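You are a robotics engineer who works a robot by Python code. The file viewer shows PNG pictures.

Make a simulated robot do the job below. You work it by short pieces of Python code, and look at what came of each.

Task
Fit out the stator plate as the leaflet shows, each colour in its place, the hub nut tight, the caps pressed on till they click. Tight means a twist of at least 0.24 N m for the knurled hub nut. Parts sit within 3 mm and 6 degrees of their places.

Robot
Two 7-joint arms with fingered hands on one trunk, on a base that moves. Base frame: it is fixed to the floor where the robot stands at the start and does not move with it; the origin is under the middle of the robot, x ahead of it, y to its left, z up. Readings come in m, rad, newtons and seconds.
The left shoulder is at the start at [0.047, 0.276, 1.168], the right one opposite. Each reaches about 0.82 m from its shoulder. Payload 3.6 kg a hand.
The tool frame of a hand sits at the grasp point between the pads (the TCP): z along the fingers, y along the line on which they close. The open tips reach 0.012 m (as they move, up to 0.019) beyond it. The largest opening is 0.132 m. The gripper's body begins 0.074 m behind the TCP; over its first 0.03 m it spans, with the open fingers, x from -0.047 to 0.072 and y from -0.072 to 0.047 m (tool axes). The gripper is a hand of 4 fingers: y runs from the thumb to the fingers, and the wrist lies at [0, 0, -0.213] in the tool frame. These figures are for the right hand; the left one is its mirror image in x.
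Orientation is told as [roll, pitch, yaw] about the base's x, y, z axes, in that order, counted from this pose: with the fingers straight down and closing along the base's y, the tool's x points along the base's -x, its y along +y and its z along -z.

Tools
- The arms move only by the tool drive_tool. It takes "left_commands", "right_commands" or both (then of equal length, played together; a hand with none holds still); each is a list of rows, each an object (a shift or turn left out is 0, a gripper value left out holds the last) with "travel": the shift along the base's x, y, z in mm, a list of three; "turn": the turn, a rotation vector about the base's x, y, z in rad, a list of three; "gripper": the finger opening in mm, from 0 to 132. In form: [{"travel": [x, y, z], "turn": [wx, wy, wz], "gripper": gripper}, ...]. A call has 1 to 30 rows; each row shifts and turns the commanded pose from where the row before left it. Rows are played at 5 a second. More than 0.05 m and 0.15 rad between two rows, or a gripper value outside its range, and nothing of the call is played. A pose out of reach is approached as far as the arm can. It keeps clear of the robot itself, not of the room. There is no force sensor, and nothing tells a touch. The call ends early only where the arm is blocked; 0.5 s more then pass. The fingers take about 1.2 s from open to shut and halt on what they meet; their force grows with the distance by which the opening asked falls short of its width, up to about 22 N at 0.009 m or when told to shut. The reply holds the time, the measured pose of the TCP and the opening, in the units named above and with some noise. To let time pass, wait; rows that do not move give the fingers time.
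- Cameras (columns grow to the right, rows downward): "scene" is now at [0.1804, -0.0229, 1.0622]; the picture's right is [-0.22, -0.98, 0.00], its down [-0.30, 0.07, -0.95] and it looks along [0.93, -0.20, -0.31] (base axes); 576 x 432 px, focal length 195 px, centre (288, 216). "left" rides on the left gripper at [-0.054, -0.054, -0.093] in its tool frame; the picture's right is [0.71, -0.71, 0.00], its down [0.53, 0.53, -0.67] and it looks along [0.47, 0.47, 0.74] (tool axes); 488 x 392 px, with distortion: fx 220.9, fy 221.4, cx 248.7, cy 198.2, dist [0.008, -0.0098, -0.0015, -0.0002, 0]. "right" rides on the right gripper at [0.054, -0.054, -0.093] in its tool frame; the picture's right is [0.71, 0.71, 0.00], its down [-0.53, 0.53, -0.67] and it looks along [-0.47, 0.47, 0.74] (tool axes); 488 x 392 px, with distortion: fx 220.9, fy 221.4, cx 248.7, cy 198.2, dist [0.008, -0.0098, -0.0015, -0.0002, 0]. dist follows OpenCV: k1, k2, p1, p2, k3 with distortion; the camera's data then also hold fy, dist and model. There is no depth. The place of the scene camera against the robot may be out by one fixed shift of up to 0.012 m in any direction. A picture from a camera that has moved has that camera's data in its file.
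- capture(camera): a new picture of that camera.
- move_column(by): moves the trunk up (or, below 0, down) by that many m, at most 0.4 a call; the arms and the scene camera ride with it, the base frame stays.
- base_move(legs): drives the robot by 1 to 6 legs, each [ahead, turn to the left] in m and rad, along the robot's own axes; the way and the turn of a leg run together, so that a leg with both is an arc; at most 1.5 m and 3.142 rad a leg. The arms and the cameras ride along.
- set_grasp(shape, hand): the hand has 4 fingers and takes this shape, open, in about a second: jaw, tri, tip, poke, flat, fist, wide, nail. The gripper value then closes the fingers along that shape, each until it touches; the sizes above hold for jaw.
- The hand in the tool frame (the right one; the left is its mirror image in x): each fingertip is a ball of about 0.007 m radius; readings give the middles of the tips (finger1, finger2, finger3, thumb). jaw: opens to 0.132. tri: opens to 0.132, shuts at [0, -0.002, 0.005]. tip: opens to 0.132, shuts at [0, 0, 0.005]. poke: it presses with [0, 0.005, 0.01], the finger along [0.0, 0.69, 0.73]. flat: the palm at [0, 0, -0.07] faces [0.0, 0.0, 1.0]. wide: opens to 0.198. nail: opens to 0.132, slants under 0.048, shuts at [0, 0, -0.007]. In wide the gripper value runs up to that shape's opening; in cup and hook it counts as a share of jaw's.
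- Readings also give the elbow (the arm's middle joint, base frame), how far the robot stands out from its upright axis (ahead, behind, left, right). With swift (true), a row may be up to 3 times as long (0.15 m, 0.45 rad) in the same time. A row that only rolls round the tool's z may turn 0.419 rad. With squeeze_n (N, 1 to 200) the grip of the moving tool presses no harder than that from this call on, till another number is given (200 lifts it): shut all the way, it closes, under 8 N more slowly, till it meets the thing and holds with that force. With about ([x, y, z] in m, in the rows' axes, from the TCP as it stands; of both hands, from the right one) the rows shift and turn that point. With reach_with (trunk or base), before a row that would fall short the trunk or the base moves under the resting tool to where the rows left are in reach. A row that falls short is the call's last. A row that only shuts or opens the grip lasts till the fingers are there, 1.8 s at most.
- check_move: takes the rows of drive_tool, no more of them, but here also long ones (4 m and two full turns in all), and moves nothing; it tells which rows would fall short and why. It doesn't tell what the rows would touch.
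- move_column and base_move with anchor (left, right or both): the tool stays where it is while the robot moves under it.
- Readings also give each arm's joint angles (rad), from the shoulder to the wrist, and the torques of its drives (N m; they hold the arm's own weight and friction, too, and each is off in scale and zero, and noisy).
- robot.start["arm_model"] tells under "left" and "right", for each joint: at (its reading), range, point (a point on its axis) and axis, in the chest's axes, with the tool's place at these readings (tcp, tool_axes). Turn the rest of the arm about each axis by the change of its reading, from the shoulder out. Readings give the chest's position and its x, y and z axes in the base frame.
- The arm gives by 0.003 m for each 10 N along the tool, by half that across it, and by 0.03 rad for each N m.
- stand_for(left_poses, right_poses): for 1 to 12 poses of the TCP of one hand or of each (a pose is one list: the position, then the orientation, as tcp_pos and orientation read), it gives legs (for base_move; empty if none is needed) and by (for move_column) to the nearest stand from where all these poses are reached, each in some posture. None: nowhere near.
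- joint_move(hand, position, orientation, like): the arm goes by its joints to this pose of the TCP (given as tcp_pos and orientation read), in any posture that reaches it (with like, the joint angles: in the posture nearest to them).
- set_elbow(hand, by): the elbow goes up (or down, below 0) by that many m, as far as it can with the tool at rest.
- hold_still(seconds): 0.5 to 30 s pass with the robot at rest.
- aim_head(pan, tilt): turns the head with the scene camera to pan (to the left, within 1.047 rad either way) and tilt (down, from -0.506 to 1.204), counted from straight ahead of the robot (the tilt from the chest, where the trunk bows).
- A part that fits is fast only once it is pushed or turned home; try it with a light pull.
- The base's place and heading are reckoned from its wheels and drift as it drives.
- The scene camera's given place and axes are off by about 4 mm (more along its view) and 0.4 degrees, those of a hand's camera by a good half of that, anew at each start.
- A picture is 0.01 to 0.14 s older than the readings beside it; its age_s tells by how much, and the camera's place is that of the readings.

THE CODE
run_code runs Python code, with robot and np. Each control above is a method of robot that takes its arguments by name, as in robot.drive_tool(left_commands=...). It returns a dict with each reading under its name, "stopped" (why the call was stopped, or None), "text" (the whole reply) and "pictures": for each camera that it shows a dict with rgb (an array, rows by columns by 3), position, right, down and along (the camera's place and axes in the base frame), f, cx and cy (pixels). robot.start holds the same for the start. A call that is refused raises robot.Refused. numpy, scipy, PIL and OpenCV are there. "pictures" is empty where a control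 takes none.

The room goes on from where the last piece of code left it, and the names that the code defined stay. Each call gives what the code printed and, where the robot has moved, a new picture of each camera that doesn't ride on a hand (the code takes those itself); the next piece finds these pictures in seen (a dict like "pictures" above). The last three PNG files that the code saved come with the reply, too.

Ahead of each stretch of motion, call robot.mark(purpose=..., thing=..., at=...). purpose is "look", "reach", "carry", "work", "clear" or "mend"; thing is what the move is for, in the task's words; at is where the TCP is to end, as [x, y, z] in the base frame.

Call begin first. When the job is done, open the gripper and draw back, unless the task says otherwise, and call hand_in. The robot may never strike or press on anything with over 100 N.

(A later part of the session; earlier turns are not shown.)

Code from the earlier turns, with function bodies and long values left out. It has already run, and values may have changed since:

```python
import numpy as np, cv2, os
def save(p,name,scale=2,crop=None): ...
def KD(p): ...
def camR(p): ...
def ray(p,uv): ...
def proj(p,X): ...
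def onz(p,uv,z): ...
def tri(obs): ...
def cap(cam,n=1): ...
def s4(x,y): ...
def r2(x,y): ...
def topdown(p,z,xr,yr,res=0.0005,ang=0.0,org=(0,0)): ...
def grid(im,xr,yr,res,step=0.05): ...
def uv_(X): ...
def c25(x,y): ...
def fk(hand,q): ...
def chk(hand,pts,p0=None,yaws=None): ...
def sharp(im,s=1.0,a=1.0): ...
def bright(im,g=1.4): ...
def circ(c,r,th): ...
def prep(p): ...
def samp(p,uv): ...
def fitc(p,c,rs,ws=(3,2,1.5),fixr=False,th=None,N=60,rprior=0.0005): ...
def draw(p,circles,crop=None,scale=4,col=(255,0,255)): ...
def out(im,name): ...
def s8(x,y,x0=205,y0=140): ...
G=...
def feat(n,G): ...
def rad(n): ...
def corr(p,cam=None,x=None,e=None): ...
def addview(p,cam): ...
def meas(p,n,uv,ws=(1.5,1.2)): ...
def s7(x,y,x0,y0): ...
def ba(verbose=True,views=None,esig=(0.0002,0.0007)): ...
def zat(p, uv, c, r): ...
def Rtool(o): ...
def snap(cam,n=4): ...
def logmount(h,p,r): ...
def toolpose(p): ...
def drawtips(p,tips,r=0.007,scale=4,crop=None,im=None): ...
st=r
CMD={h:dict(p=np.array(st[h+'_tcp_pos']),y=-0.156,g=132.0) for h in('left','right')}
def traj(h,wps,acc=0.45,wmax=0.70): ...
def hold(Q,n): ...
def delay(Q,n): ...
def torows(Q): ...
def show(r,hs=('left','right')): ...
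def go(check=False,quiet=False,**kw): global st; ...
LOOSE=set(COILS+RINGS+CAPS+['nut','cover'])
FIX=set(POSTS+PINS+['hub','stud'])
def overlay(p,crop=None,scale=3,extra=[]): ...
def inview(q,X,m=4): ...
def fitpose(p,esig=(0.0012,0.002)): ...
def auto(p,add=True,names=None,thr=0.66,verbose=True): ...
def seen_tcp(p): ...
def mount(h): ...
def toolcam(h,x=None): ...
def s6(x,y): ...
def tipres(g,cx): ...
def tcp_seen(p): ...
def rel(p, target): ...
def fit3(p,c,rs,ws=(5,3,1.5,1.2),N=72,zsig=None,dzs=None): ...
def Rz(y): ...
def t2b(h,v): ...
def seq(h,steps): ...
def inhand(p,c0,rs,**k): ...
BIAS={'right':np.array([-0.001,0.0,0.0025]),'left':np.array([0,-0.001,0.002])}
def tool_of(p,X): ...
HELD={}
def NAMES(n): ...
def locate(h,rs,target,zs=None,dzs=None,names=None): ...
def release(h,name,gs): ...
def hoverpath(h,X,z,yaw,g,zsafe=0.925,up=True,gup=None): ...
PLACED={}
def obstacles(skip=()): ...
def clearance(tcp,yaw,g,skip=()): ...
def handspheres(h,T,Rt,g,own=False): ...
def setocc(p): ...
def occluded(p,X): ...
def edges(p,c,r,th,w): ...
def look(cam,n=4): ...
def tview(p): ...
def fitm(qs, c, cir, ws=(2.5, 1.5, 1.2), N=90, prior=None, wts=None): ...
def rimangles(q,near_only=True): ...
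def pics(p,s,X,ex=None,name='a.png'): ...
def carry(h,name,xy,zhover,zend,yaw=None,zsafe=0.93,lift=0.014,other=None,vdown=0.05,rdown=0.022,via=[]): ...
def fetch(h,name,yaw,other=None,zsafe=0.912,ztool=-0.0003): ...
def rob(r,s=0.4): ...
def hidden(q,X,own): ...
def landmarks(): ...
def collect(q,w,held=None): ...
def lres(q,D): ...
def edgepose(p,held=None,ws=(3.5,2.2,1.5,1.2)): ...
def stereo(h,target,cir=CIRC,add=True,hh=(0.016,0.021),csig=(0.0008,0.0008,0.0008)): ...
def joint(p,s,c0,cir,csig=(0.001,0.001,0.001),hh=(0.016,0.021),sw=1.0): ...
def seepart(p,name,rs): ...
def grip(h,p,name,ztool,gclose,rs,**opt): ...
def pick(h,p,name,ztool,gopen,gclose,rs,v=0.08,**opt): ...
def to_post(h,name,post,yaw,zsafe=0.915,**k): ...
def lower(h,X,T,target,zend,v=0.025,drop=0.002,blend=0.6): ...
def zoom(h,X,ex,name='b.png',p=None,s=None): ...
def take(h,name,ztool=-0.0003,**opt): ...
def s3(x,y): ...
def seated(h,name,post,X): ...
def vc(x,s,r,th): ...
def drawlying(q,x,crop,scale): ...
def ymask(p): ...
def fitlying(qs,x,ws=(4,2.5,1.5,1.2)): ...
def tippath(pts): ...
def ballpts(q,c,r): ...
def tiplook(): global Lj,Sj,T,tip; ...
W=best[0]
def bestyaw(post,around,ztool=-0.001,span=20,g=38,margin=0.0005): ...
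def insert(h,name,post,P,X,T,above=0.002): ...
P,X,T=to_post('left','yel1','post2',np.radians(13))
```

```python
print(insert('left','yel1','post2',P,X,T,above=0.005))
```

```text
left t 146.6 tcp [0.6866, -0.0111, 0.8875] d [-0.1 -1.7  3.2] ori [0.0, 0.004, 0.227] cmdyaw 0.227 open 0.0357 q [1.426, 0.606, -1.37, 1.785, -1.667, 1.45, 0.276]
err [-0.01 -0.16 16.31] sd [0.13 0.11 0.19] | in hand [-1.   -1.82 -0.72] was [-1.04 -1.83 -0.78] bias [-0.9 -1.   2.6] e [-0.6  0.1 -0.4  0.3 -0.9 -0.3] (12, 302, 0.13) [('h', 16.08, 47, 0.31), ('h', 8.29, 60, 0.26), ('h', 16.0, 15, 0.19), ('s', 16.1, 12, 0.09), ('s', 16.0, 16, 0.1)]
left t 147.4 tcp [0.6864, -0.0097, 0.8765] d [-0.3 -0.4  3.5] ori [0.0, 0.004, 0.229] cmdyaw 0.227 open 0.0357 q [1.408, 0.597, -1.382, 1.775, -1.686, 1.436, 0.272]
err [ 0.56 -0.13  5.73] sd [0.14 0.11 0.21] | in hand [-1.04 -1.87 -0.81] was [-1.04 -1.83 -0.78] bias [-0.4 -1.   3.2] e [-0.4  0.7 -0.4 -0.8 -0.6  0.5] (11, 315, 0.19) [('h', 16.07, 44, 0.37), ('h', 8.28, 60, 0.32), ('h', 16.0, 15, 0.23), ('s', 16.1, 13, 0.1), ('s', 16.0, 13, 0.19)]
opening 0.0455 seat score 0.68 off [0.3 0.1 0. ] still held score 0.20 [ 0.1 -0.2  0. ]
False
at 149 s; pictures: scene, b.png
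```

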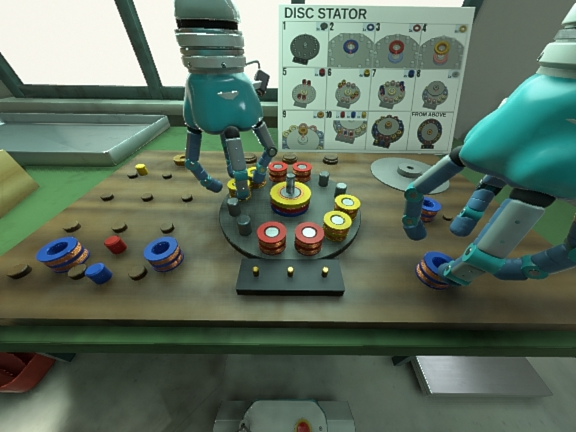

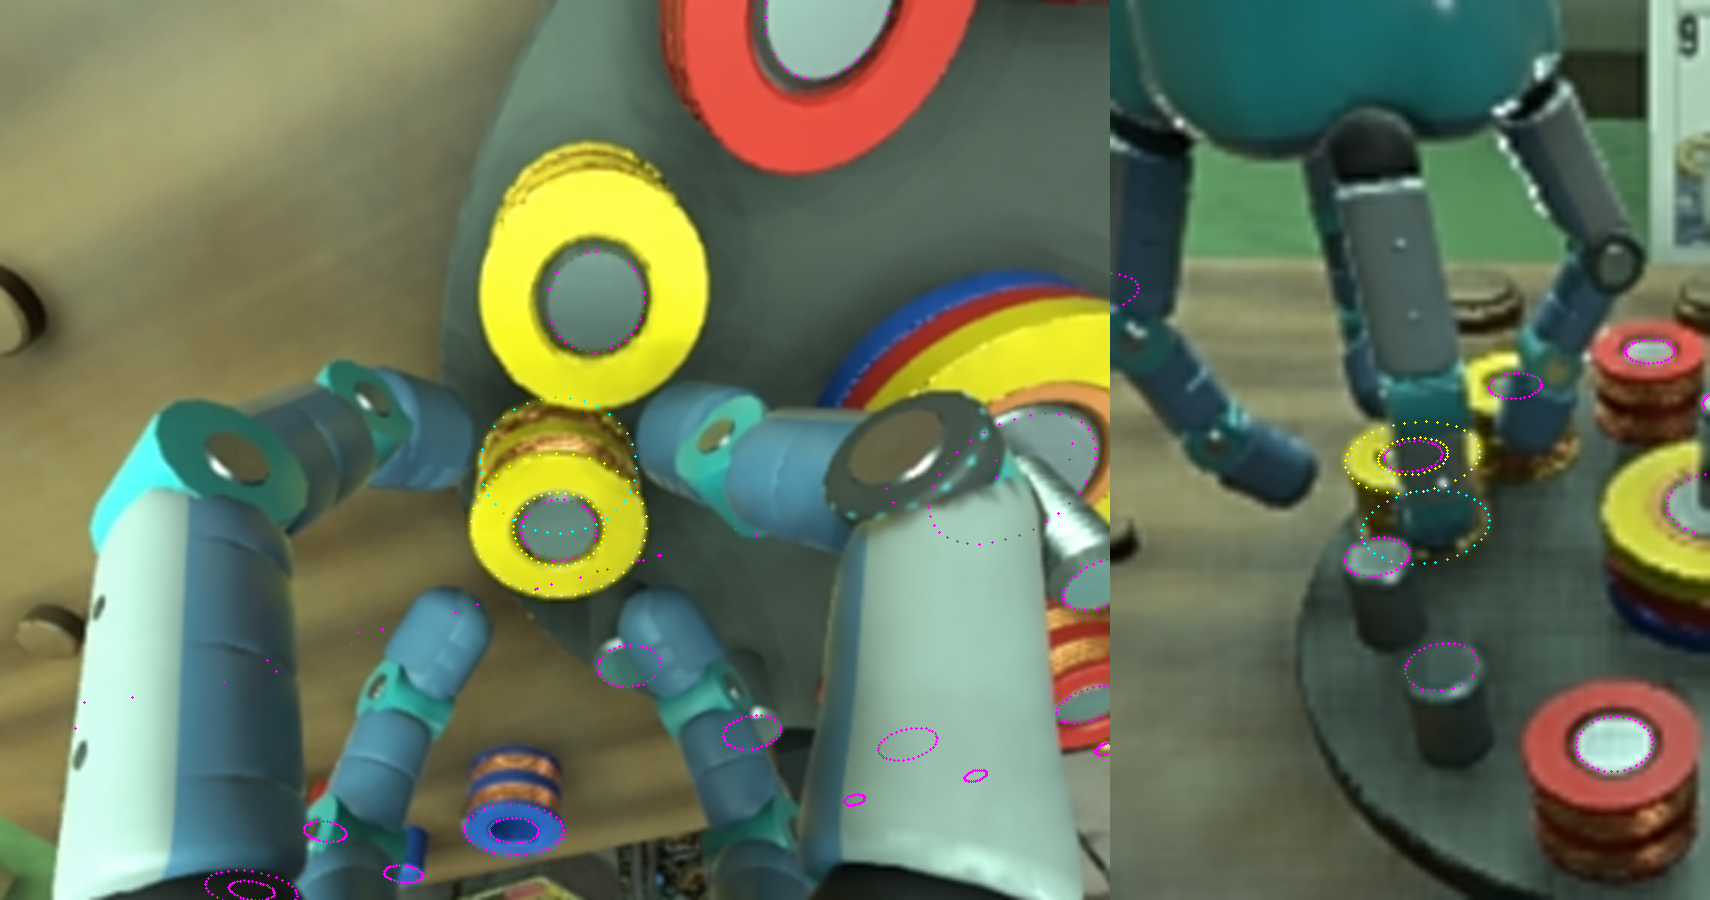

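```python
PLACED['post2']='yel1'
def seated(h,name,post,X):
    P=feat(post,G);p=look(h);edgepose(p,(P,0.016,0.021));q=corr(p,e=p['e']);s=look('scene',5);auto(s,add=False,verbose=False)
    res=[fitc(q,Y,[0.0161,0.0084],ws=(1.5,1.2),fixr=True) for Y in (P,X)]
    print('opening',st[h+'_opening'],'seat score %.2f off'%res[0][2],np.round((res[0][0]-P)*1000,1),'still held score %.2f'%res[1][2],np.round((res[1][0]-X)*1000,1))
    pics(p,s,P,name='b.png')
    ok=res[0][2]>0.4 and np.linalg.norm((res[0][0]-P)[:2])<0.0013 and (res[0][2]>res[1][2]+0.2 or np.linalg.norm((res[1][0]-X)[:2])>np.linalg.norm((res[0][0]-P)[:2]))
    if ok: PLACED[post]=name
    return ok
for g in (41,45):
    bestyaw('post3',np.radians(50),g=g);bestyaw('post9',np.radians(50),g=g)
PL0=dict(PLACED);PLACED['post3']='x';PLACED['post9']='x'
for g in (41,45):
    bestyaw('post4',np.radians(81),g=g);bestyaw('post10',np.radians(81),g=g)
PLACED.clear();PLACED.update(PL0)
for n in ['blu1','blu2','blu3','blu4']:
    X_=feat(n,G);print(n,X_,[(y,round(clearance(X_,np.radians(y),44,[n])[0]*1000,1)) for y in range(0,90,10)])
```

```text
post3 g 41 yaw 43.0 deg above 0.005 clear 0.6 post2
post9 g 41 yaw 43.0 deg above 0.005 clear 0.6 post8
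post3 g 45 yaw 43.0 deg above 0.005 clear 0.5 post2
post9 g 45 yaw 43.0 deg above 0.005 clear 0.5 post8
post4 g 41 yaw 81.0 deg above 0.012 clear 0.5 post3
post10 g 41 yaw 81.0 deg above 0.012 clear 0.5 post9
post4 g 45 yaw 81.0 deg above 0.013 clear 1.0 post3
post10 g 45 yaw 81.0 deg above 0.013 clear 1.0 post9
blu1 [0.6015 0.173  0.862 ] [(0, np.float64(0.9)), (10, np.float64(-0.9)), (20, np.float64(-0.2)), (30, np.float64(2.7)), (40, np.float64(7.4)), (50, np.float64(5.9)), (60, np.float64(5.1)), (70, np.float64(6.8)), (80, np.float64(4.7))]
blu2 [0.5868 0.067  0.862 ] [(0, np.float64(12.3)), (10, np.float64(10.3)), (20, np.float64(10.8)), (30, np.float64(13.6)), (40, np.float64(18.2)), (50, np.float64(17.9)), (60, np.float64(14.7)), (70, np.float64(13.9)), (80, np.float64(15.5))]
blu3 [ 0.5247 -0.2159  0.862 ] [(0, np.float64(46.1)), (10, np.float64(46.5)), (20, np.float64(42.0)), (30, np.float64(40.1)), (40, np.float64(36.1)), (50, np.float64(34.1)), (60, np.float64(34.8)), (70, np.float64(36.2)), (80, np.float64(40.1))]
blu4 [ 0.6169 -0.2695  0.862 ] [(0, np.float64(23.8)), (10, np.float64(26.9)), (20, np.float64(30.7)), (30, np.float64(26.7)), (40, np.float64(23.6)), (50, np.float64(21.5)), (60, np.float64(20.5)), (70, np.float64(20.5)), (80, np.float64(21.6))]
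at 149 s; pictures: none, as the robot has not moved
```

```python
Xb=feat('blu2',G)
Wl=hoverpath('left',Xb,Xb[2]+0.028,np.radians(43),50,zsafe=0.912)
take('right','blu3',ztool=0.0,left=hold(traj('left',Wl),1))
```

```text
blu3 hover: moved [ 0.2 -0.2  0. ] fit [-0.4  0.5 27. ] score 0.69 bias [-1.  -0.5  1.4]
left t 150.8 tcp [0.5867, 0.0654, 0.8892] d [-1.  -1.9  1.7] ori [0.0, -0.005, 0.743] cmdyaw 0.750 open 0.0494 q [1.335, 0.81, -1.37, 2.302, -1.756, 1.484, 1.093]
right t 150.8 tcp [0.5243, -0.2175, 0.8615] d [-1.4 -1.1  1.5] ori [0.0, 0.002, 0.731] cmdyaw 0.733 open 0.0427 q [1.262, 0.878, -1.431, 2.377, 1.283, -1.445, -0.691]
blu3 before closing: moved [ 0.2 -0.   0. ] fit [-0.9  0.9  0.2] free [-0.6  0.5 -0. ] score 0.78
right t 152.1 tcp [0.5242, -0.2174, 0.8612] d [-1.5 -1.   1.2] ori [0.0, 0.002, 0.731] cmdyaw 0.733 open 0.0325 q [1.262, 0.878, -1.431, 2.377, 1.283, -1.445, -0.693]
in hand [-0.52 -0.28  0.13] [16.0081  8.679 ] score 0.58 [[0.019, -0.0004, 0.0035], [0.0001, 0.0188, 0.004], [-0.0196, -0.0005, 0.0037], [0.0003, -0.0208, 0.0043]]
at 152 s; pictures: scene, c.png
```

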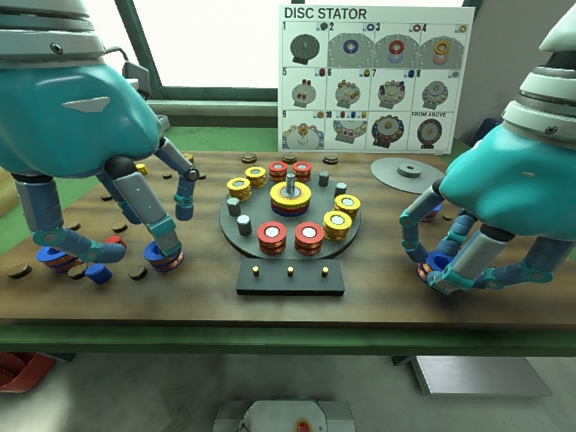

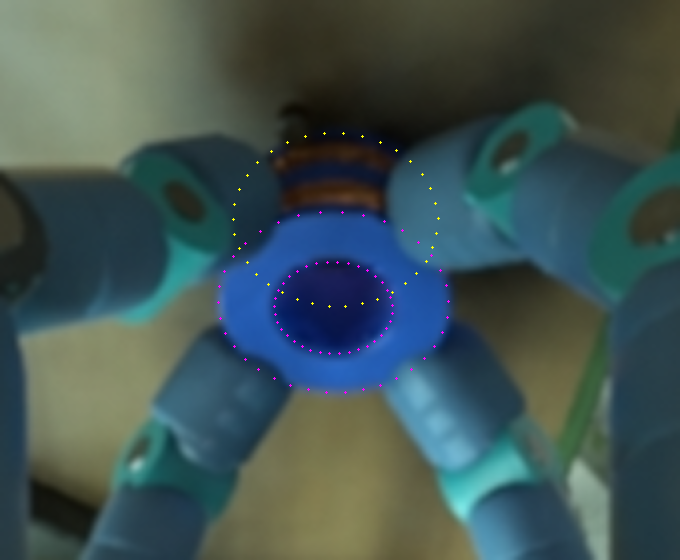

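```python
P,X,T=to_post('right','blu3','post9',np.radians(43))
```

```text
right t 154.1 tcp [0.6623, -0.1607, 0.895] d [-1.9  0.3  0.5] ori [-0.003, 0.002, 0.748] cmdyaw 0.750 open 0.033 q [1.419, 0.63, -1.342, 1.808, 1.473, -1.478, -1.021]
err [ 1.19 -0.06 25.01] sd [0.16 0.18 0.16] | in hand [-0.37 -0.56 -0.27] was [-0.52 -0.28  0.13] bias [-0.3  0.5  1.5] e [ 0.3 -0.1  0.7 -1.  -0.7 -1. ] (9, 246, 0.22) [('h', 16.05, 45, 0.3), ('h', 8.32, 58, 0.45), ('h', 16.0, 6, 0.26), ('s', 16.09, 29, 0.2), ('s', 8.29, 45, 0.13), ('s', 16.0, 16, 0.41)]
at 154 s; pictures: scene, a.png
```

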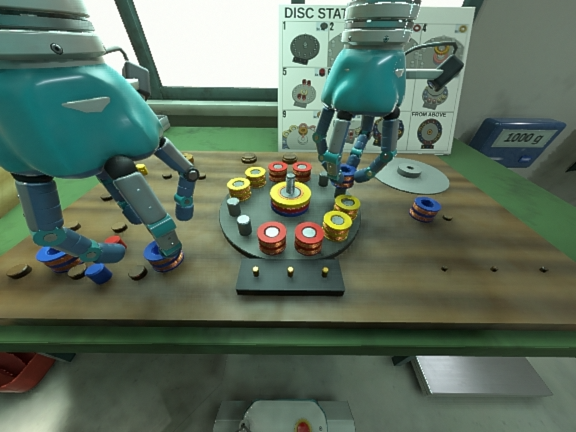

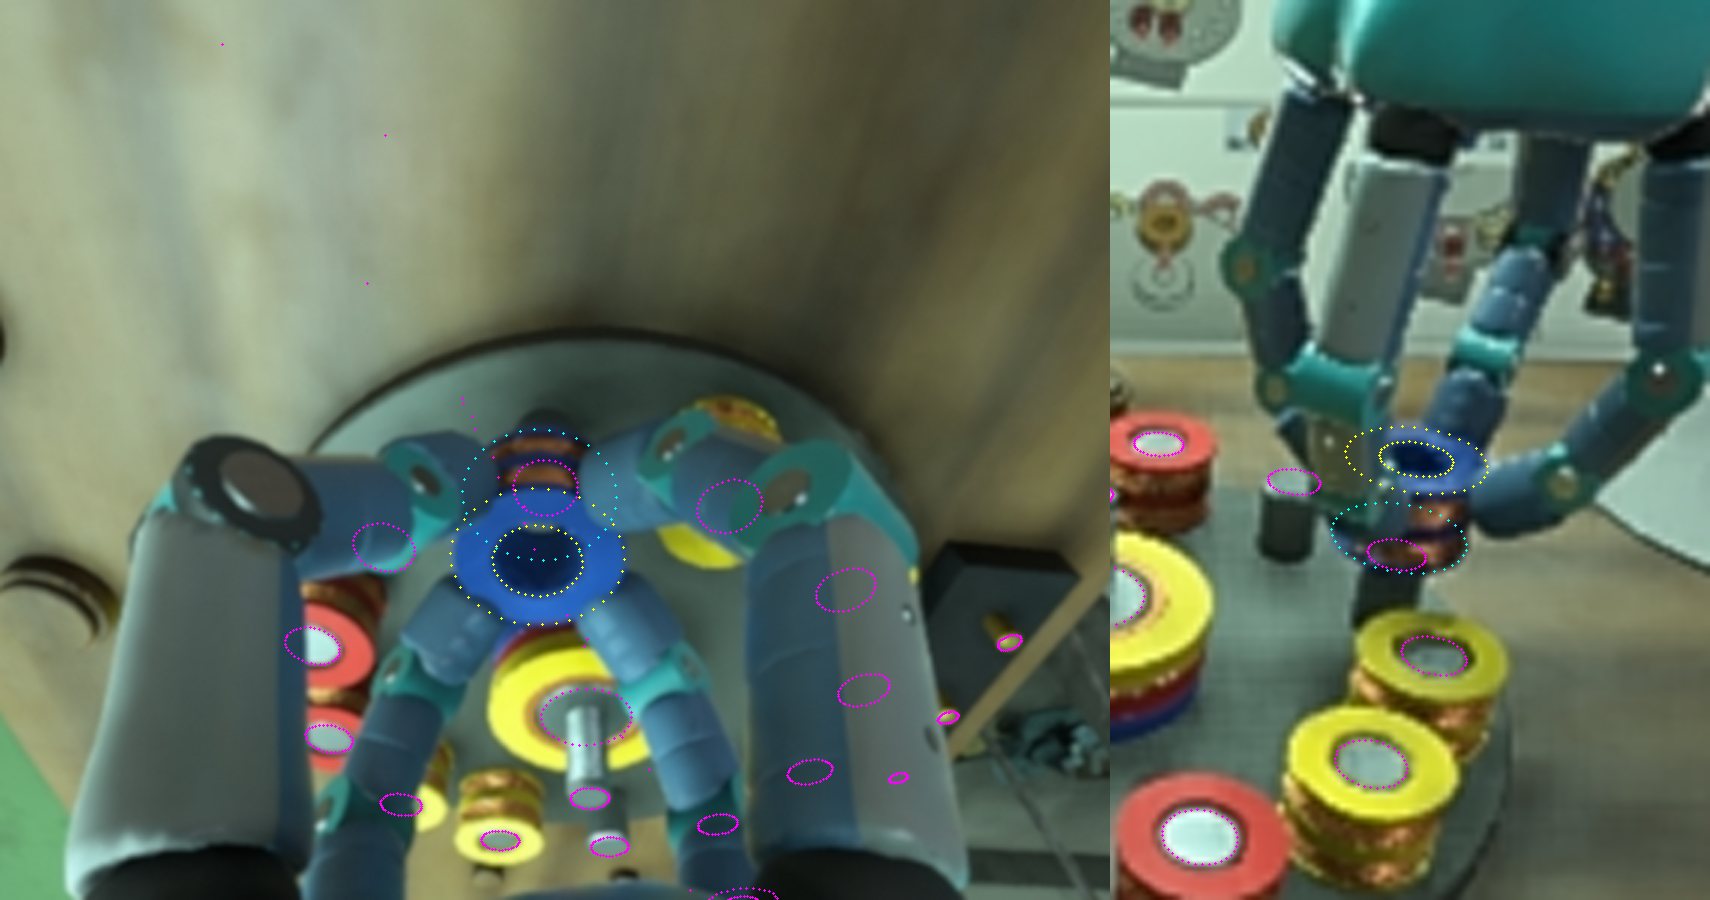

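```python
print(insert('right','blu3','post9',P,X,T,above=0.005))
```

```text
right t 155.0 tcp [0.6631, -0.1606, 0.8866] d [-0.6  0.2  1.6] ori [-0.003, 0.0, 0.748] cmdyaw 0.750 open 0.0327 q [1.405, 0.625, -1.353, 1.806, 1.457, -1.466, -1.018]
err [ 0.19  0.11 16.39] sd [0.14 0.16 0.16] | in hand [-0.14 -0.67 -0.51] was [-0.37 -0.56 -0.27] bias [-0.7  0.7  2.2] e [ 0.   1.6  1.1  0.2  0.2 -1. ] (10, 248, 0.2) [('h', 16.0, 47, 0.28), ('h', 8.34, 59, 0.4), ('h', 16.0, 9, 0.86), ('s', 16.07, 34, 0.18), ('s', 8.31, 57, 0.28), ('s', 16.0, 13, 0.53)]
right t 155.9 tcp [0.6619, -0.1605, 0.8756] d [-1.7  0.3  2. ] ori [-0.003, 0.0, 0.748] cmdyaw 0.750 open 0.0327 q [1.386, 0.618, -1.367, 1.799, 1.435, -1.452, -1.019]
err [-0.24 -0.54  5.21] sd [0.13 0.16 0.16] | in hand [-0.01 -0.81 -0.72] was [-0.37 -0.56 -0.27] bias [-1.   0.4  2.2] e [-0.2  1.1  0.2 -0.5 -0.1  0.2] (7, 170, 0.19) [('h', 16.01, 46, 0.28), ('h', 8.33, 60, 0.6), ('h', 16.0, 12, 0.76), ('s', 16.08, 33, 0.19), ('s', 8.3, 55, 0.4), ('s', 16.0, 14, 0.44)]
opening 0.0398 seat score 0.79 off [0.1 0.1 0. ] still held score 0.11 [-0.3 -0.8  0. ]
True
at 157 s; pictures: scene, b.png
```

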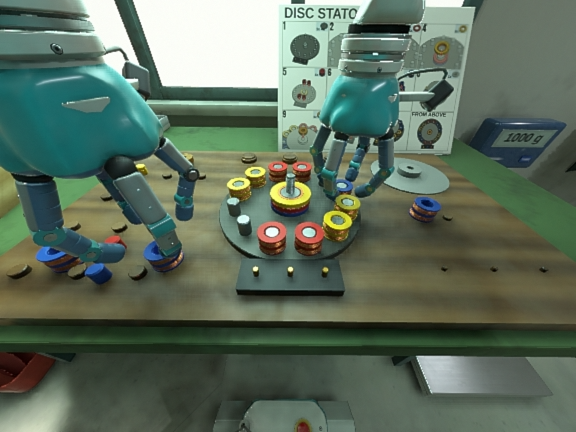

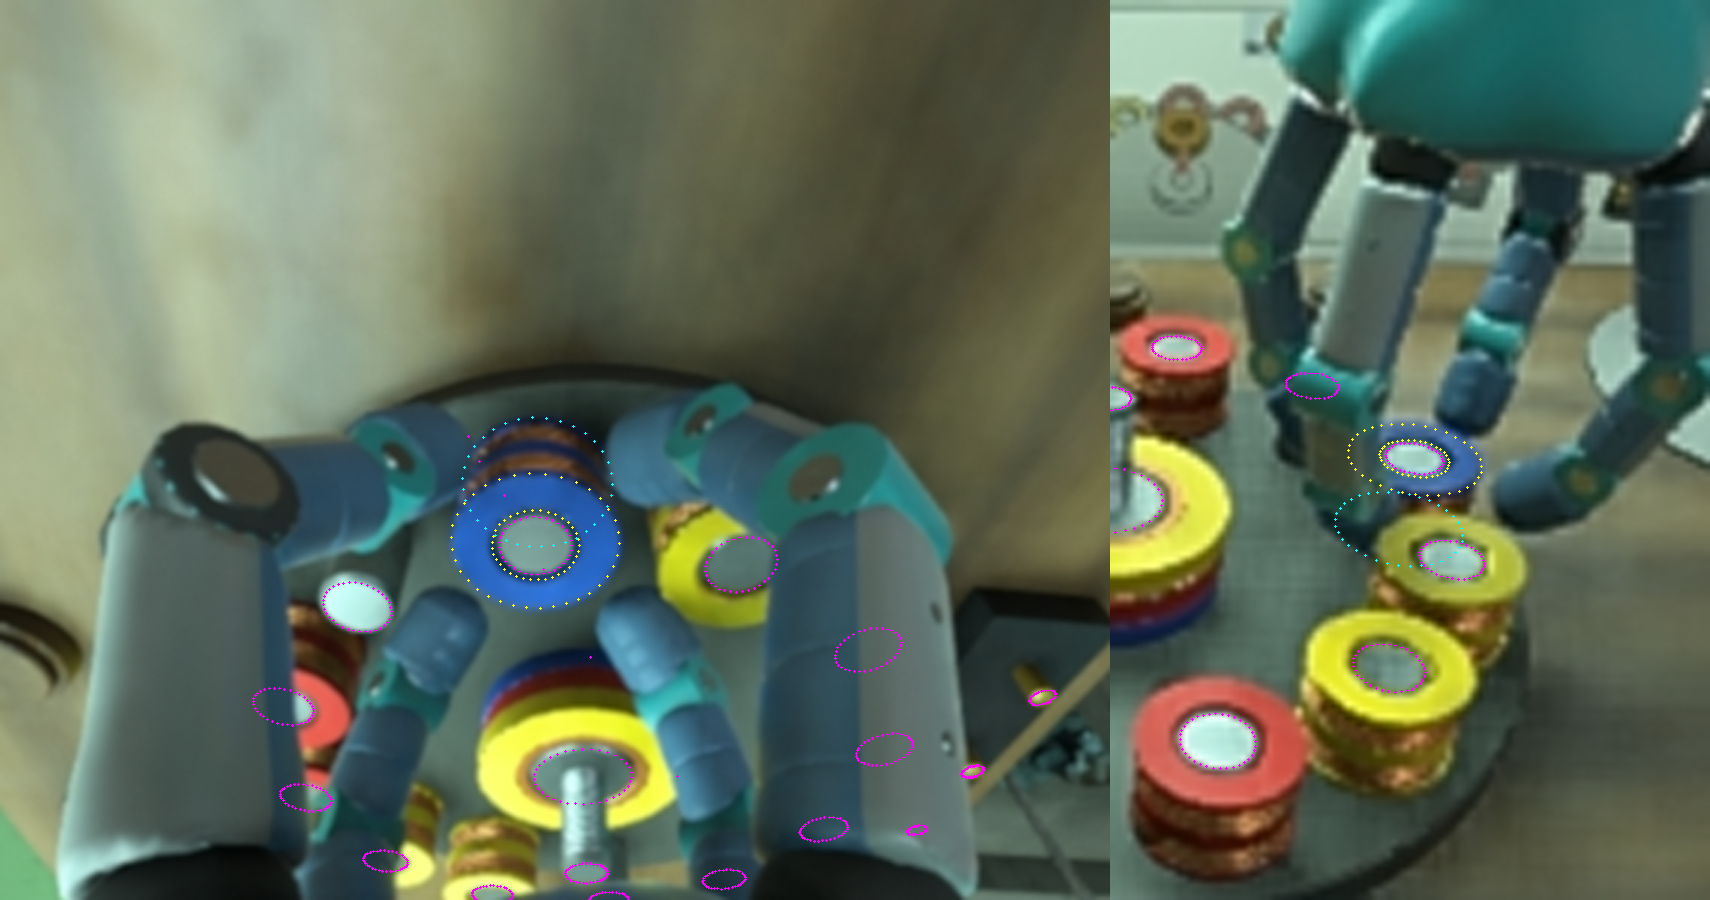

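```python
print([np.round(j['range'],2).tolist() for j in robot.start['arm_model']['left']['joints']] if 'joints' in robot.start['arm_model']['left'] else robot.start['arm_model']['left'].keys())
Xb=feat('blu4',G)
Wr=hoverpath('right',Xb,Xb[2]+0.028,np.radians(62),50,zsafe=0.912)
take('left','blu2',ztool=-0.0006,right=hold(traj('right',Wr),1))
```

```text
dict_keys(['at', 'range', 'point', 'axis', 'slides', 'tcp', 'tool_axes'])
blu2 hover: moved [ 0.2 -0.   0. ] fit [-0.8  0.8 26.6] score 0.72 bias [-0.8 -1.5  1.1]
left t 159.6 tcp [0.5853, 0.065, 0.8616] d [-1.7 -3.1  2.1] ori [0.002, -0.003, 0.752] cmdyaw 0.750 open 0.0439 q [1.285, 0.791, -1.414, 2.281, -1.834, 1.461, 1.094]
right t 159.6 tcp [0.6174, -0.2709, 0.8896] d [-0.9 -1.1  2. ] ori [-0.002, -0.004, 1.078] cmdyaw 1.082 open 0.0499 q [1.307, 1.004, -1.339, 2.1, 1.457, -1.419, -1.438]
blu2 before closing: moved [ 0.4 -0.   0. ] fit [-1.6 -0.7 -0.6] free [-2.1 -1.1 -1.5] score 0.69
left t 160.9 tcp [0.5886, 0.0667, 0.8622] d [ 0.6 -2.3  2.7] ori [0.002, -0.003, 0.752] cmdyaw 0.750 open 0.0298 q [1.285, 0.794, -1.412, 2.278, -1.833, 1.459, 1.087]
in hand [-0.29 -0.41 -0.89] [16.3556  8.17  ] score 0.62 [[-0.0197, 0.0002, 0.005], [0.0007, 0.0209, 0.005], [0.0212, -0.0006, 0.0055], [-0.0004, -0.0201, 0.0051]]
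at 161 s; pictures: scene, c.png
```

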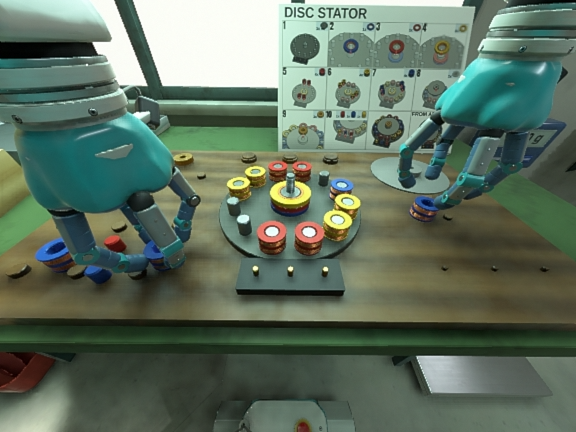

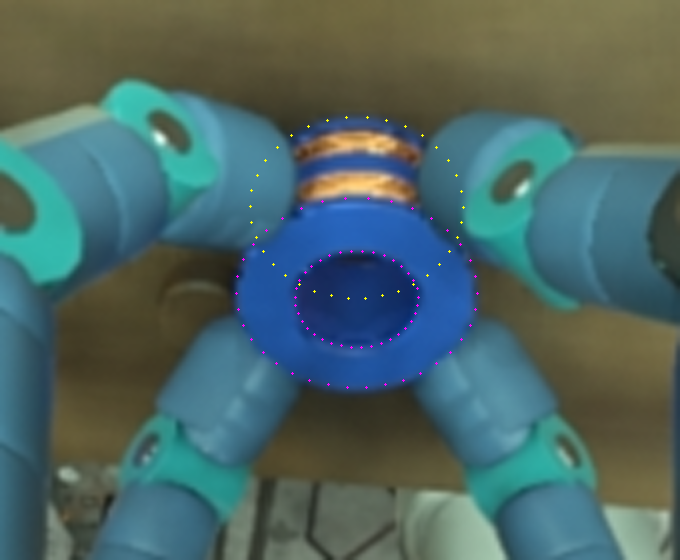

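```python
print(np.round(robot.start['arm_model']['left']['range'],2).tolist(),np.round(robot.start['arm_model']['right']['range'],2).tolist())
P,X,T=to_post('left','blu2','post3',np.radians(43))
```

```text
[[-1.15, 2.97], [-0.4, 2.57], [-2.57, 2.57], [0.03, 2.51], [-2.86, 2.86], [-2.01, 2.01], [-3.0, 3.0]] [[-1.15, 2.97], [-0.4, 2.57], [-2.57, 2.57], [0.03, 2.51], [-2.86, 2.86], [-2.01, 2.01], [-3.0, 3.0]]
left t 163.0 tcp [0.647, -0.008, 0.8968] d [-0.8 -3.   3.4] ori [0.002, -0.003, 0.752] cmdyaw 0.750 open 0.0298 q [1.422, 0.618, -1.349, 1.936, -1.679, 1.487, 0.935]
err [ 0.2  -1.29 26.32] sd [0.11 0.1  0.11] | in hand [-0.43 -0.19 -1.13] was [-0.29 -0.41 -0.89] bias [-0.6 -1.9  3.1] e [ 0.3  0.  -0.9  0.5 -1.4 -0.4] (11, 320, 0.17) [('h', 16.1, 48, 0.54), ('h', 8.3, 55, 0.25), ('h', 16.0, 12, 0.14), ('s', 16.07, 46, 0.2), ('s', 8.31, 60, 0.11), ('s', 16.0, 17, 0.41)]
at 163 s; pictures: scene, a.png
```

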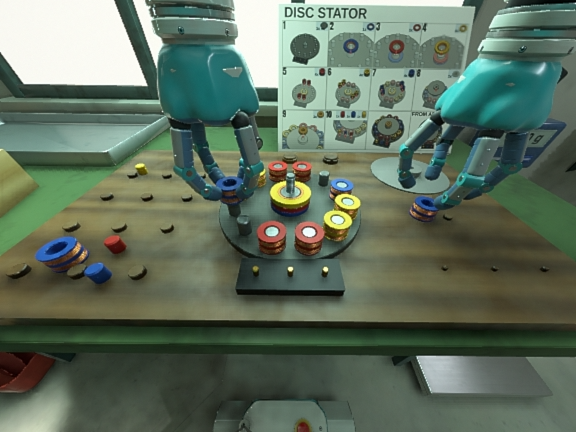

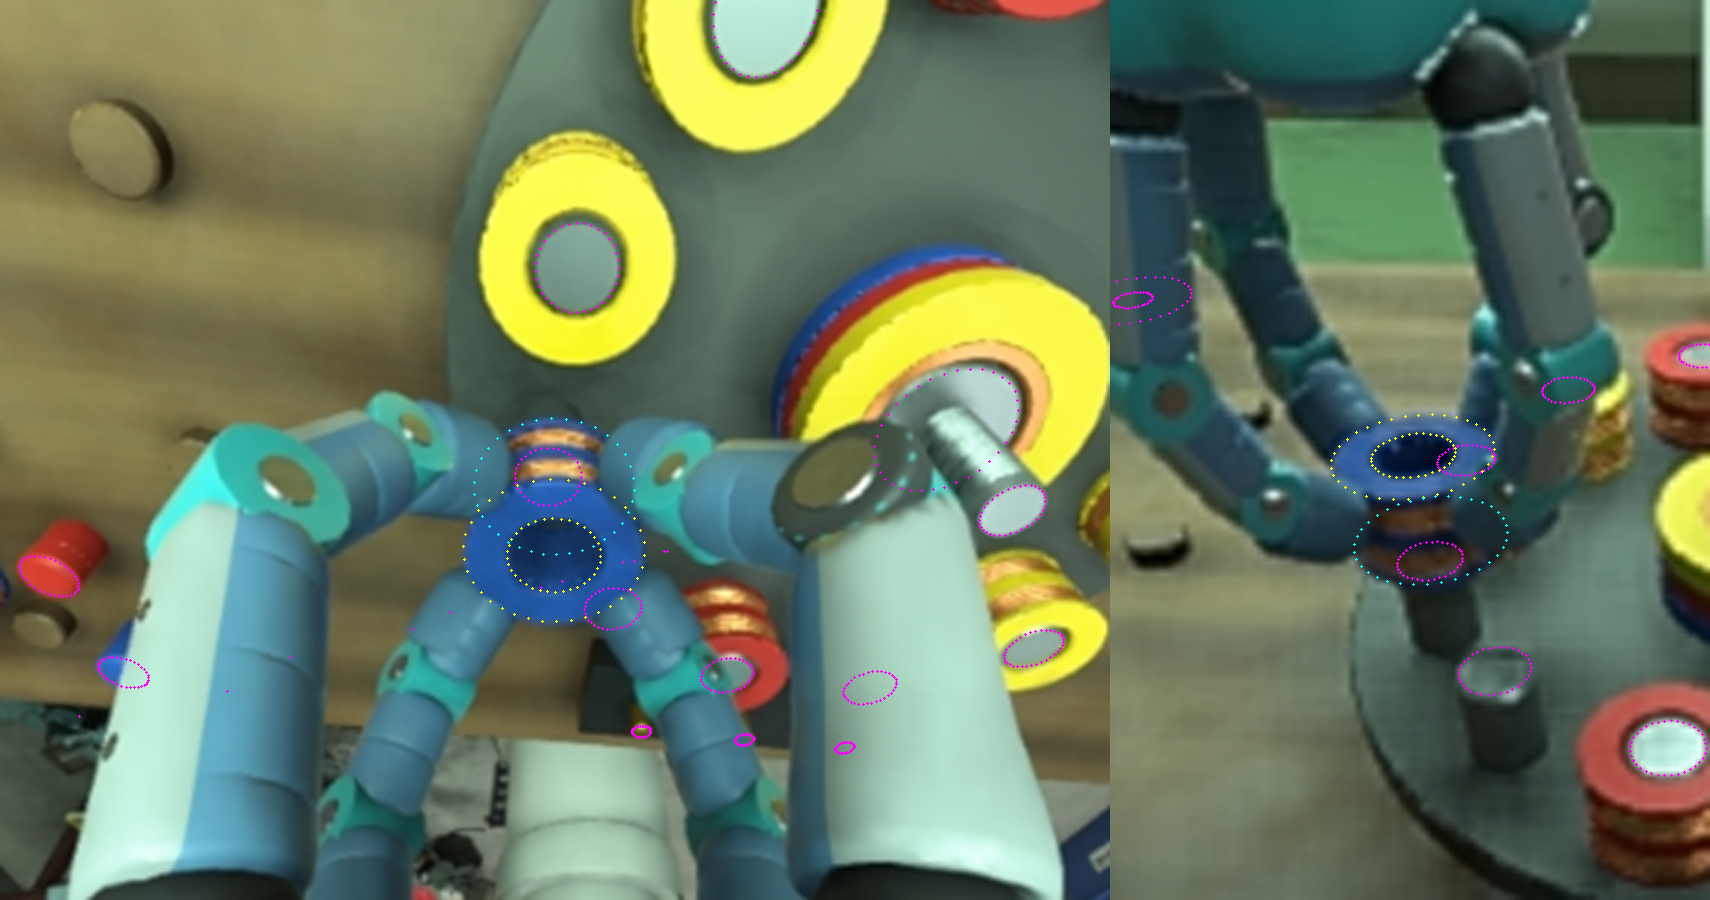

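```python
print(insert('left','blu2','post3',P,X,T,above=0.005))
```

```text
left t 163.7 tcp [0.6478, -0.0059, 0.892] d [ 0.1 -1.6  2.5] ori [0.002, -0.003, 0.752] cmdyaw 0.750 open 0.0298 q [1.415, 0.616, -1.356, 1.936, -1.688, 1.482, 0.935]
err [ 0.08 -0.57 22.19] sd [0.11 0.1  0.11] | in hand [-0.42 -0.18 -1.19] was [-0.43 -0.19 -1.13] bias [-0.7 -1.8  2.8] e [ 1.1  0.5  0.5  0.2 -1.   1.3] (12, 335, 0.18) [('h', 16.09, 50, 0.52), ('h', 8.3, 53, 0.34), ('h', 16.0, 12, 0.11), ('s', 16.07, 46, 0.25), ('s', 8.32, 60, 0.2), ('s', 16.0, 17, 0.5)]
left t 164.5 tcp [0.6468, -0.0056, 0.8862] d [-0.9 -1.2  2.8] ori [0.002, -0.003, 0.752] cmdyaw 0.750 open 0.0294 q [1.407, 0.613, -1.363, 1.929, -1.698, 1.475, 0.932]
err [ 0.65 -0.68 16.65] sd [0.11 0.09 0.11] | in hand [-0.44 -0.15 -1.15] was [-0.43 -0.19 -1.13] bias [-0.1 -1.9  3.4] e [-1.2  0.6  1.2 -0.2 -1.2  0.7] (12, 325, 0.16) [('h', 16.1, 46, 0.45), ('h', 8.29, 56, 0.2), ('h', 16.0, 12, 0.14), ('s', 16.05, 49, 0.31), ('s', 8.31, 60, 0.15), ('s', 16.0, 15, 0.42)]
left t 165.3 tcp [0.6477, -0.0064, 0.8741] d [ 0.5 -2.5  2.3] ori [0.002, -0.003, 0.752] cmdyaw 0.750 open 0.0298 q [1.388, 0.604, -1.381, 1.922, -1.726, 1.459, 0.93]
err [ 0.58 -0.39  3.96] sd [0.11 0.08 0.12] | in hand [-0.4  -0.18 -0.94] was [-0.43 -0.19 -1.13] bias [ 0.3 -2.1  2.5] e [-0.2  0.8  0.1 -0.6 -1.3  0.3] (11, 321, 0.2) [('h', 16.12, 46, 0.4), ('h', 8.32, 59, 0.22), ('h', 16.0, 9, 0.27), ('s', 16.05, 46, 0.15), ('s', 8.31, 60, 0.38), ('s', 16.0, 15, 0.58)]
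opening 0.0423 seat score 0.58 off [-0.1 -0.3  0. ] still held score 0.21 [0.5 0.5 0. ]
True
at 167 s; pictures: scene, b.png
```

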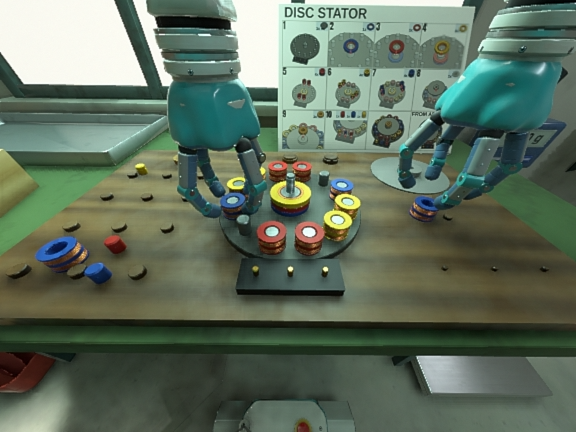

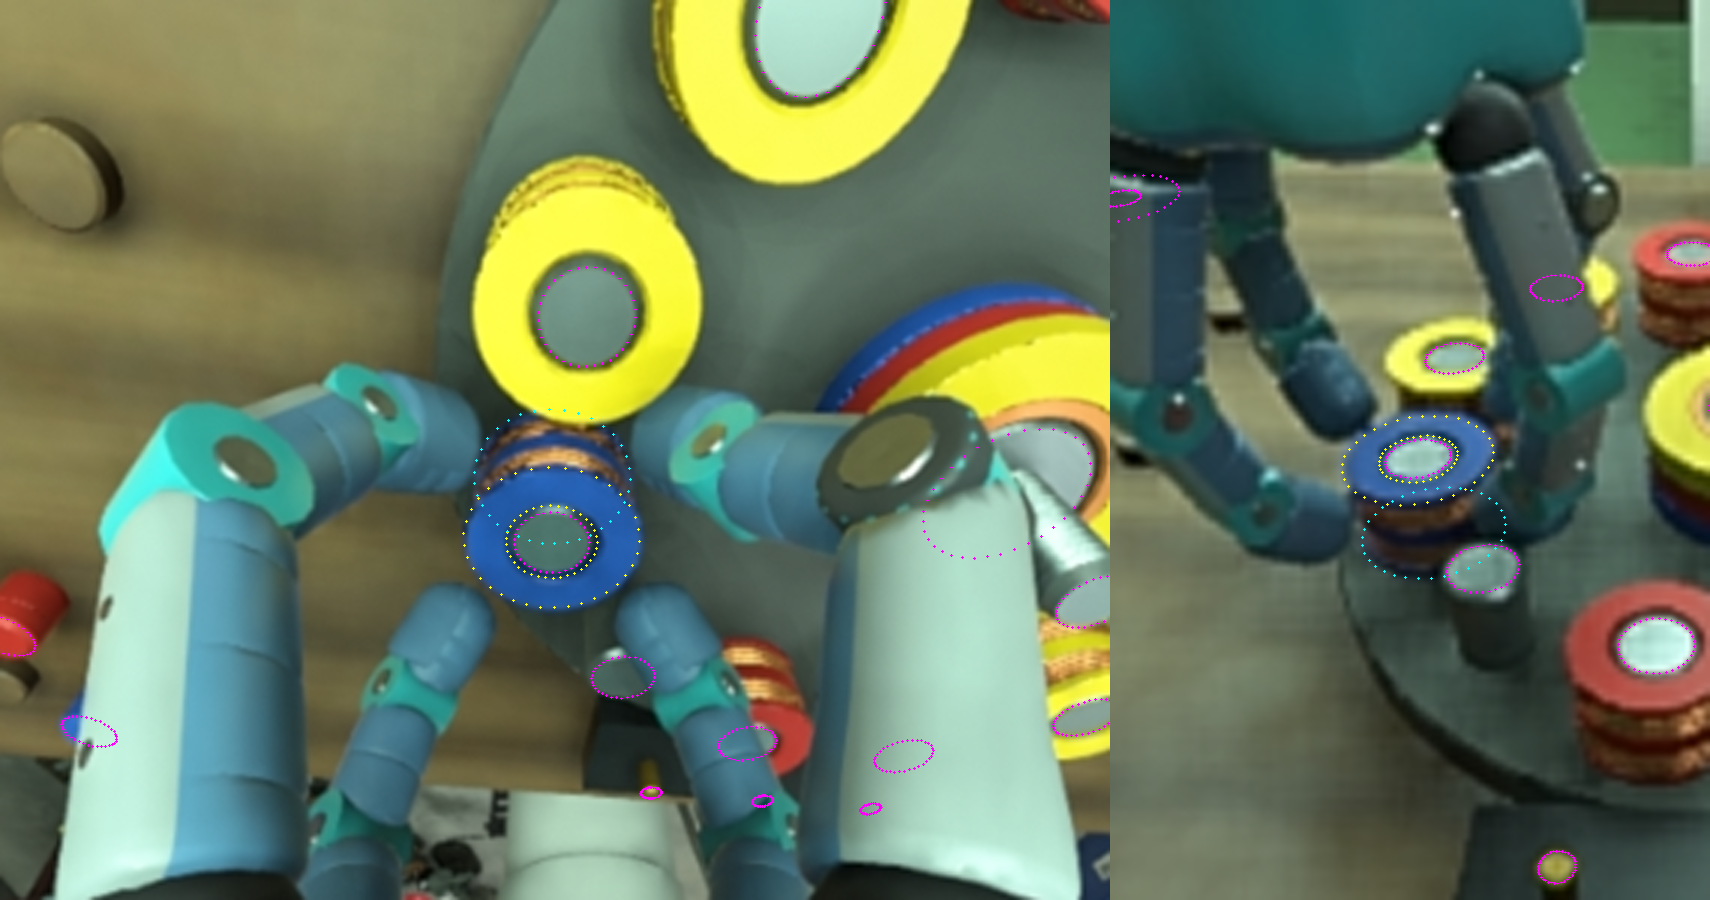

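```python
Xb=feat('blu1',G)
Wl=hoverpath('left',Xb,Xb[2]+0.028,np.radians(70),48,zsafe=0.912)
take('right','blu4',ztool=0.0,left=hold(traj('left',Wl),1))
```

```text
blu4 hover: moved [ 0.2 -0.1  0. ] fit [ 0.8  0.2 27.9] score 0.71 bias [-0.7  0.7  2.3]
left t 168.7 tcp [0.6034, 0.1728, 0.8932] d [ 1.  -0.5  5.7] ori [0.001, -0.001, 1.222] cmdyaw 1.222 open 0.0469 q [1.215, 1.216, -1.325, 2.442, -1.745, 1.407, 1.3]
right t 168.7 tcp [0.6164, -0.2707, 0.8615] d [-1.6 -0.1  1.8] ori [-0.002, -0.004, 1.078] cmdyaw 1.082 open 0.043 q [1.258, 0.981, -1.372, 2.079, 1.389, -1.384, -1.438]
blu4 before closing: moved [ 0.3 -0.2  0. ] fit [-0.4 -0.1 -0.1] free [-0.2 -0.1 -0.1] score 0.60
right t 170.0 tcp [0.6163, -0.2707, 0.8613] d [-1.7 -0.1  1.6] ori [-0.002, -0.004, 1.078] cmdyaw 1.082 open 0.0344 q [1.258, 0.981, -1.372, 2.079, 1.388, -1.384, -1.438]
in hand [ 0.06 -0.71 -0.09] [15.9022  8.4107] score 0.50 [[0.0201, 0.0005, 0.0028], [-0.0002, 0.0185, 0.0025], [-0.019, 0.0, 0.0032], [-0.0001, -0.0202, 0.003]]
at 170 s; pictures: scene, c.png
```

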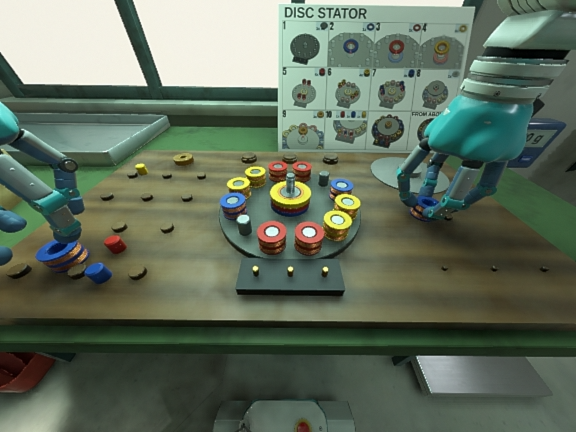

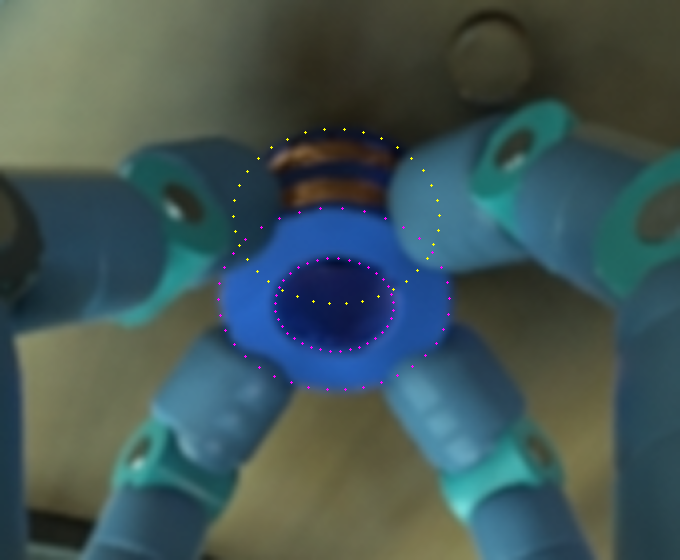

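```python
P,X,T=to_post('right','blu4','post10',np.radians(81))
```

```text
right t 172.0 tcp [0.7016, -0.1442, 0.8983] d [-0.2  2.1  4. ] ori [0.0, 0.004, 1.41] cmdyaw 1.414 open 0.0341 q [1.454, 0.541, -1.349, 1.609, 1.499, -1.471, -1.787]
err [ 1.23  1.06 27.1 ] sd [0.2  0.17 0.17] | in hand [ 0.33 -0.71 -0.18] was [ 0.06 -0.71 -0.09] bias [-0.1  1.6  3.9] e [-0.4  0.5  0.4 -0.8 -0.1  0.8] (9, 272, 0.21) [('h', 16.03, 44, 0.26), ('h', 8.32, 60, 0.58), ('h', 16.0, 11, 0.81), ('s', 16.08, 29, 0.4), ('s', 8.3, 35, 0.2), ('s', 16.0, 13, 0.18)]
at 172 s; pictures: scene, a.png
```

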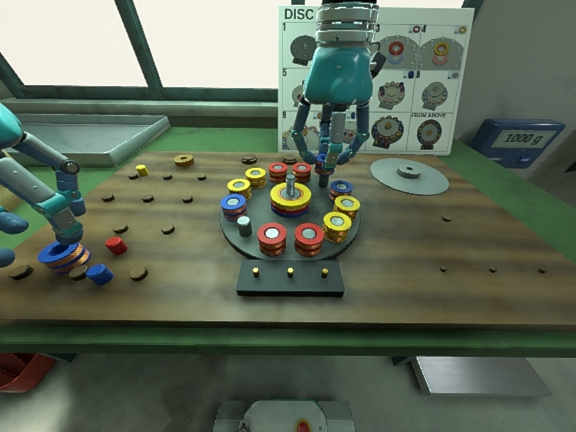

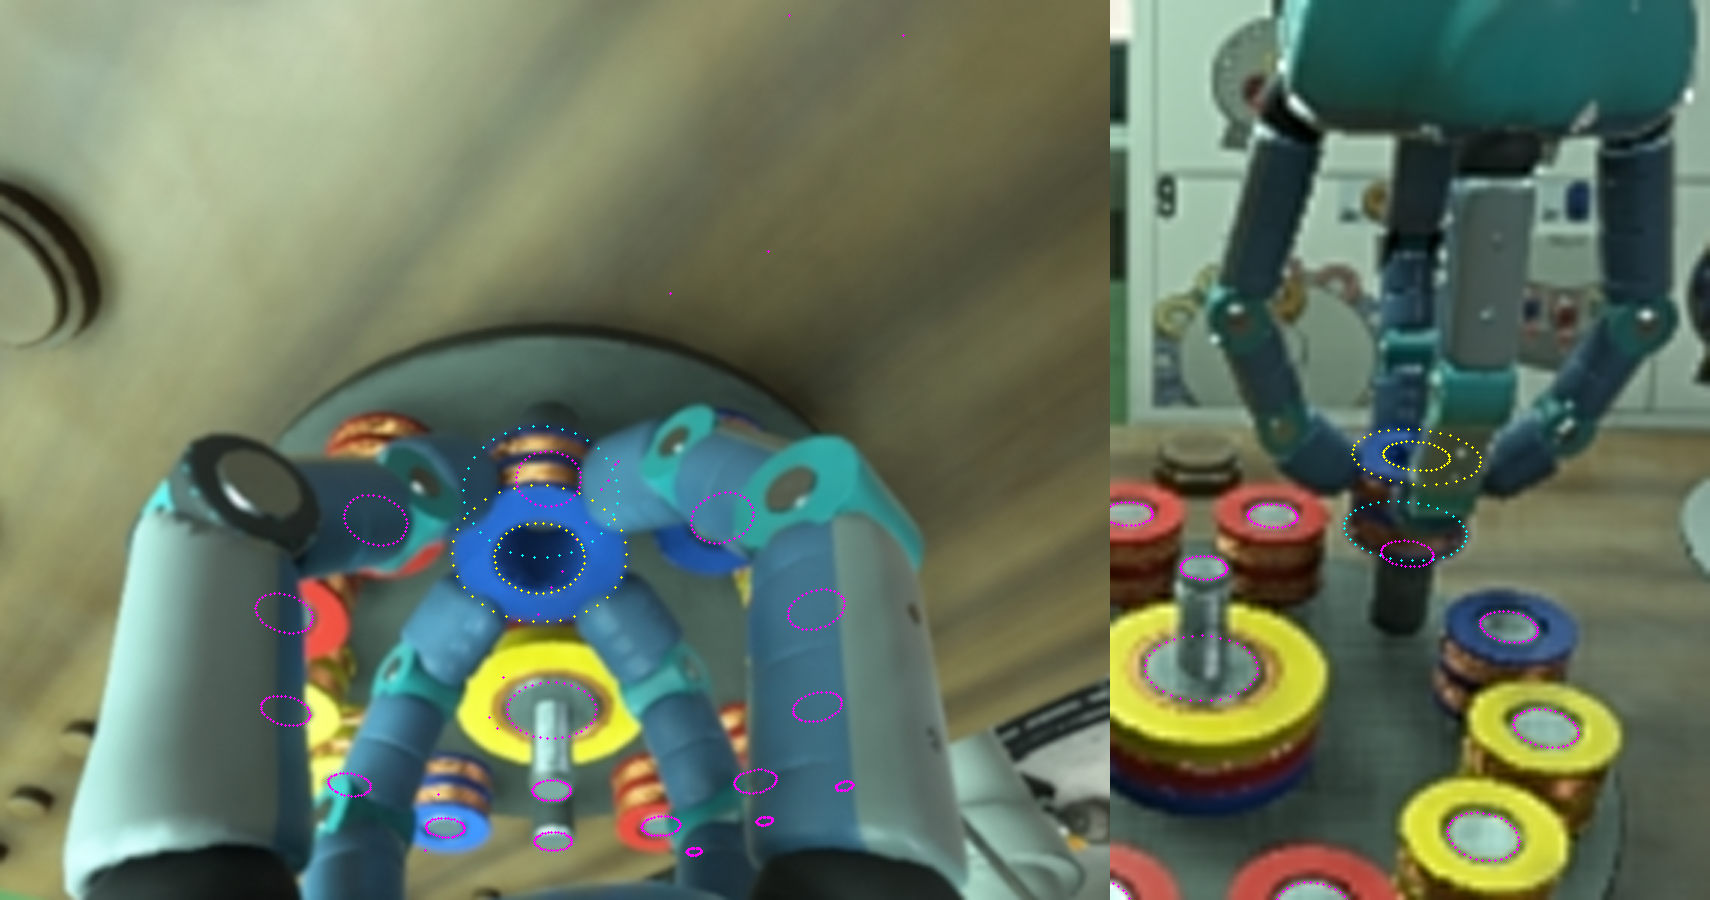

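```python
print(insert('right','blu4','post10',P,X,T,above=0.011))
```

```text
right t 172.9 tcp [0.7003, -0.1454, 0.8939] d [-0.8  1.4  3.9] ori [0.0, 0.002, 1.41] cmdyaw 1.414 open 0.0341 q [1.445, 0.541, -1.354, 1.613, 1.492, -1.464, -1.785]
err [ 0.58 -0.09 22.49] sd [0.17 0.17 0.18] | in hand [ 0.38 -0.71 -0.21] was [ 0.33 -0.71 -0.18] bias [-0.1  1.1  3.6] e [ 0.1  0.   0.1 -0.9  0.2  0.9] (10, 265, 0.21) [('h', 16.04, 45, 0.39), ('h', 8.31, 60, 0.57), ('h', 16.0, 12, 0.8), ('s', 16.08, 25, 0.32), ('s', 8.3, 33, 0.19), ('s', 16.0, 13, 0.21)]
right t 173.5 tcp [0.6999, -0.146, 0.886] d [-1.2  0.4  2. ] ori [0.0, 0.004, 1.41] cmdyaw 1.414 open 0.0341 q [1.435, 0.538, -1.361, 1.611, 1.48, -1.456, -1.784]
err [-0.18 -0.16 15.63] sd [0.15 0.16 0.16] | in hand [ 0.32 -0.72 -0.1 ] was [ 0.33 -0.71 -0.18] bias [-0.8  0.5  2.8] e [ 0.3 -0.1  0.2 -0.6  0.1  1.3] (10, 274, 0.18) [('h', 16.07, 42, 0.37), ('h', 8.31, 60, 0.47), ('h', 16.0, 13, 0.82), ('s', 16.08, 28, 0.26), ('s', 8.3, 32, 0.21), ('s', 16.0, 13, 0.09)]
right t 174.0 tcp [0.7002, -0.1465, 0.8822] d [-1.  -0.2  2.8] ori [0.0, 0.004, 1.41] cmdyaw 1.414 open 0.0341 q [1.428, 0.534, -1.365, 1.607, 1.473, -1.45, -1.785]
err [-0.17 -0.31 11.42] sd [0.14 0.16 0.17] | in hand [ 0.49 -0.85 -0.26] was [ 0.33 -0.71 -0.18] bias [-1.   0.5  3.1] e [ 1.8 -0.5 -0.1 -0.3  0.4  0.5] (10, 255, 0.2) [('h', 16.05, 44, 0.46), ('h', 8.29, 60, 0.39), ('h', 16.0, 11, 0.48), ('s', 16.08, 30, 0.31), ('s', 8.3, 31, 0.1), ('s', 16.0, 13, 0.39)]
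opening 0.0436 seat score 0.67 off [-0.2  0.2  0. ] still held score 0.17 [ 0.3 -1.1  0. ]
True
at 175 s; pictures: scene, b.png
```

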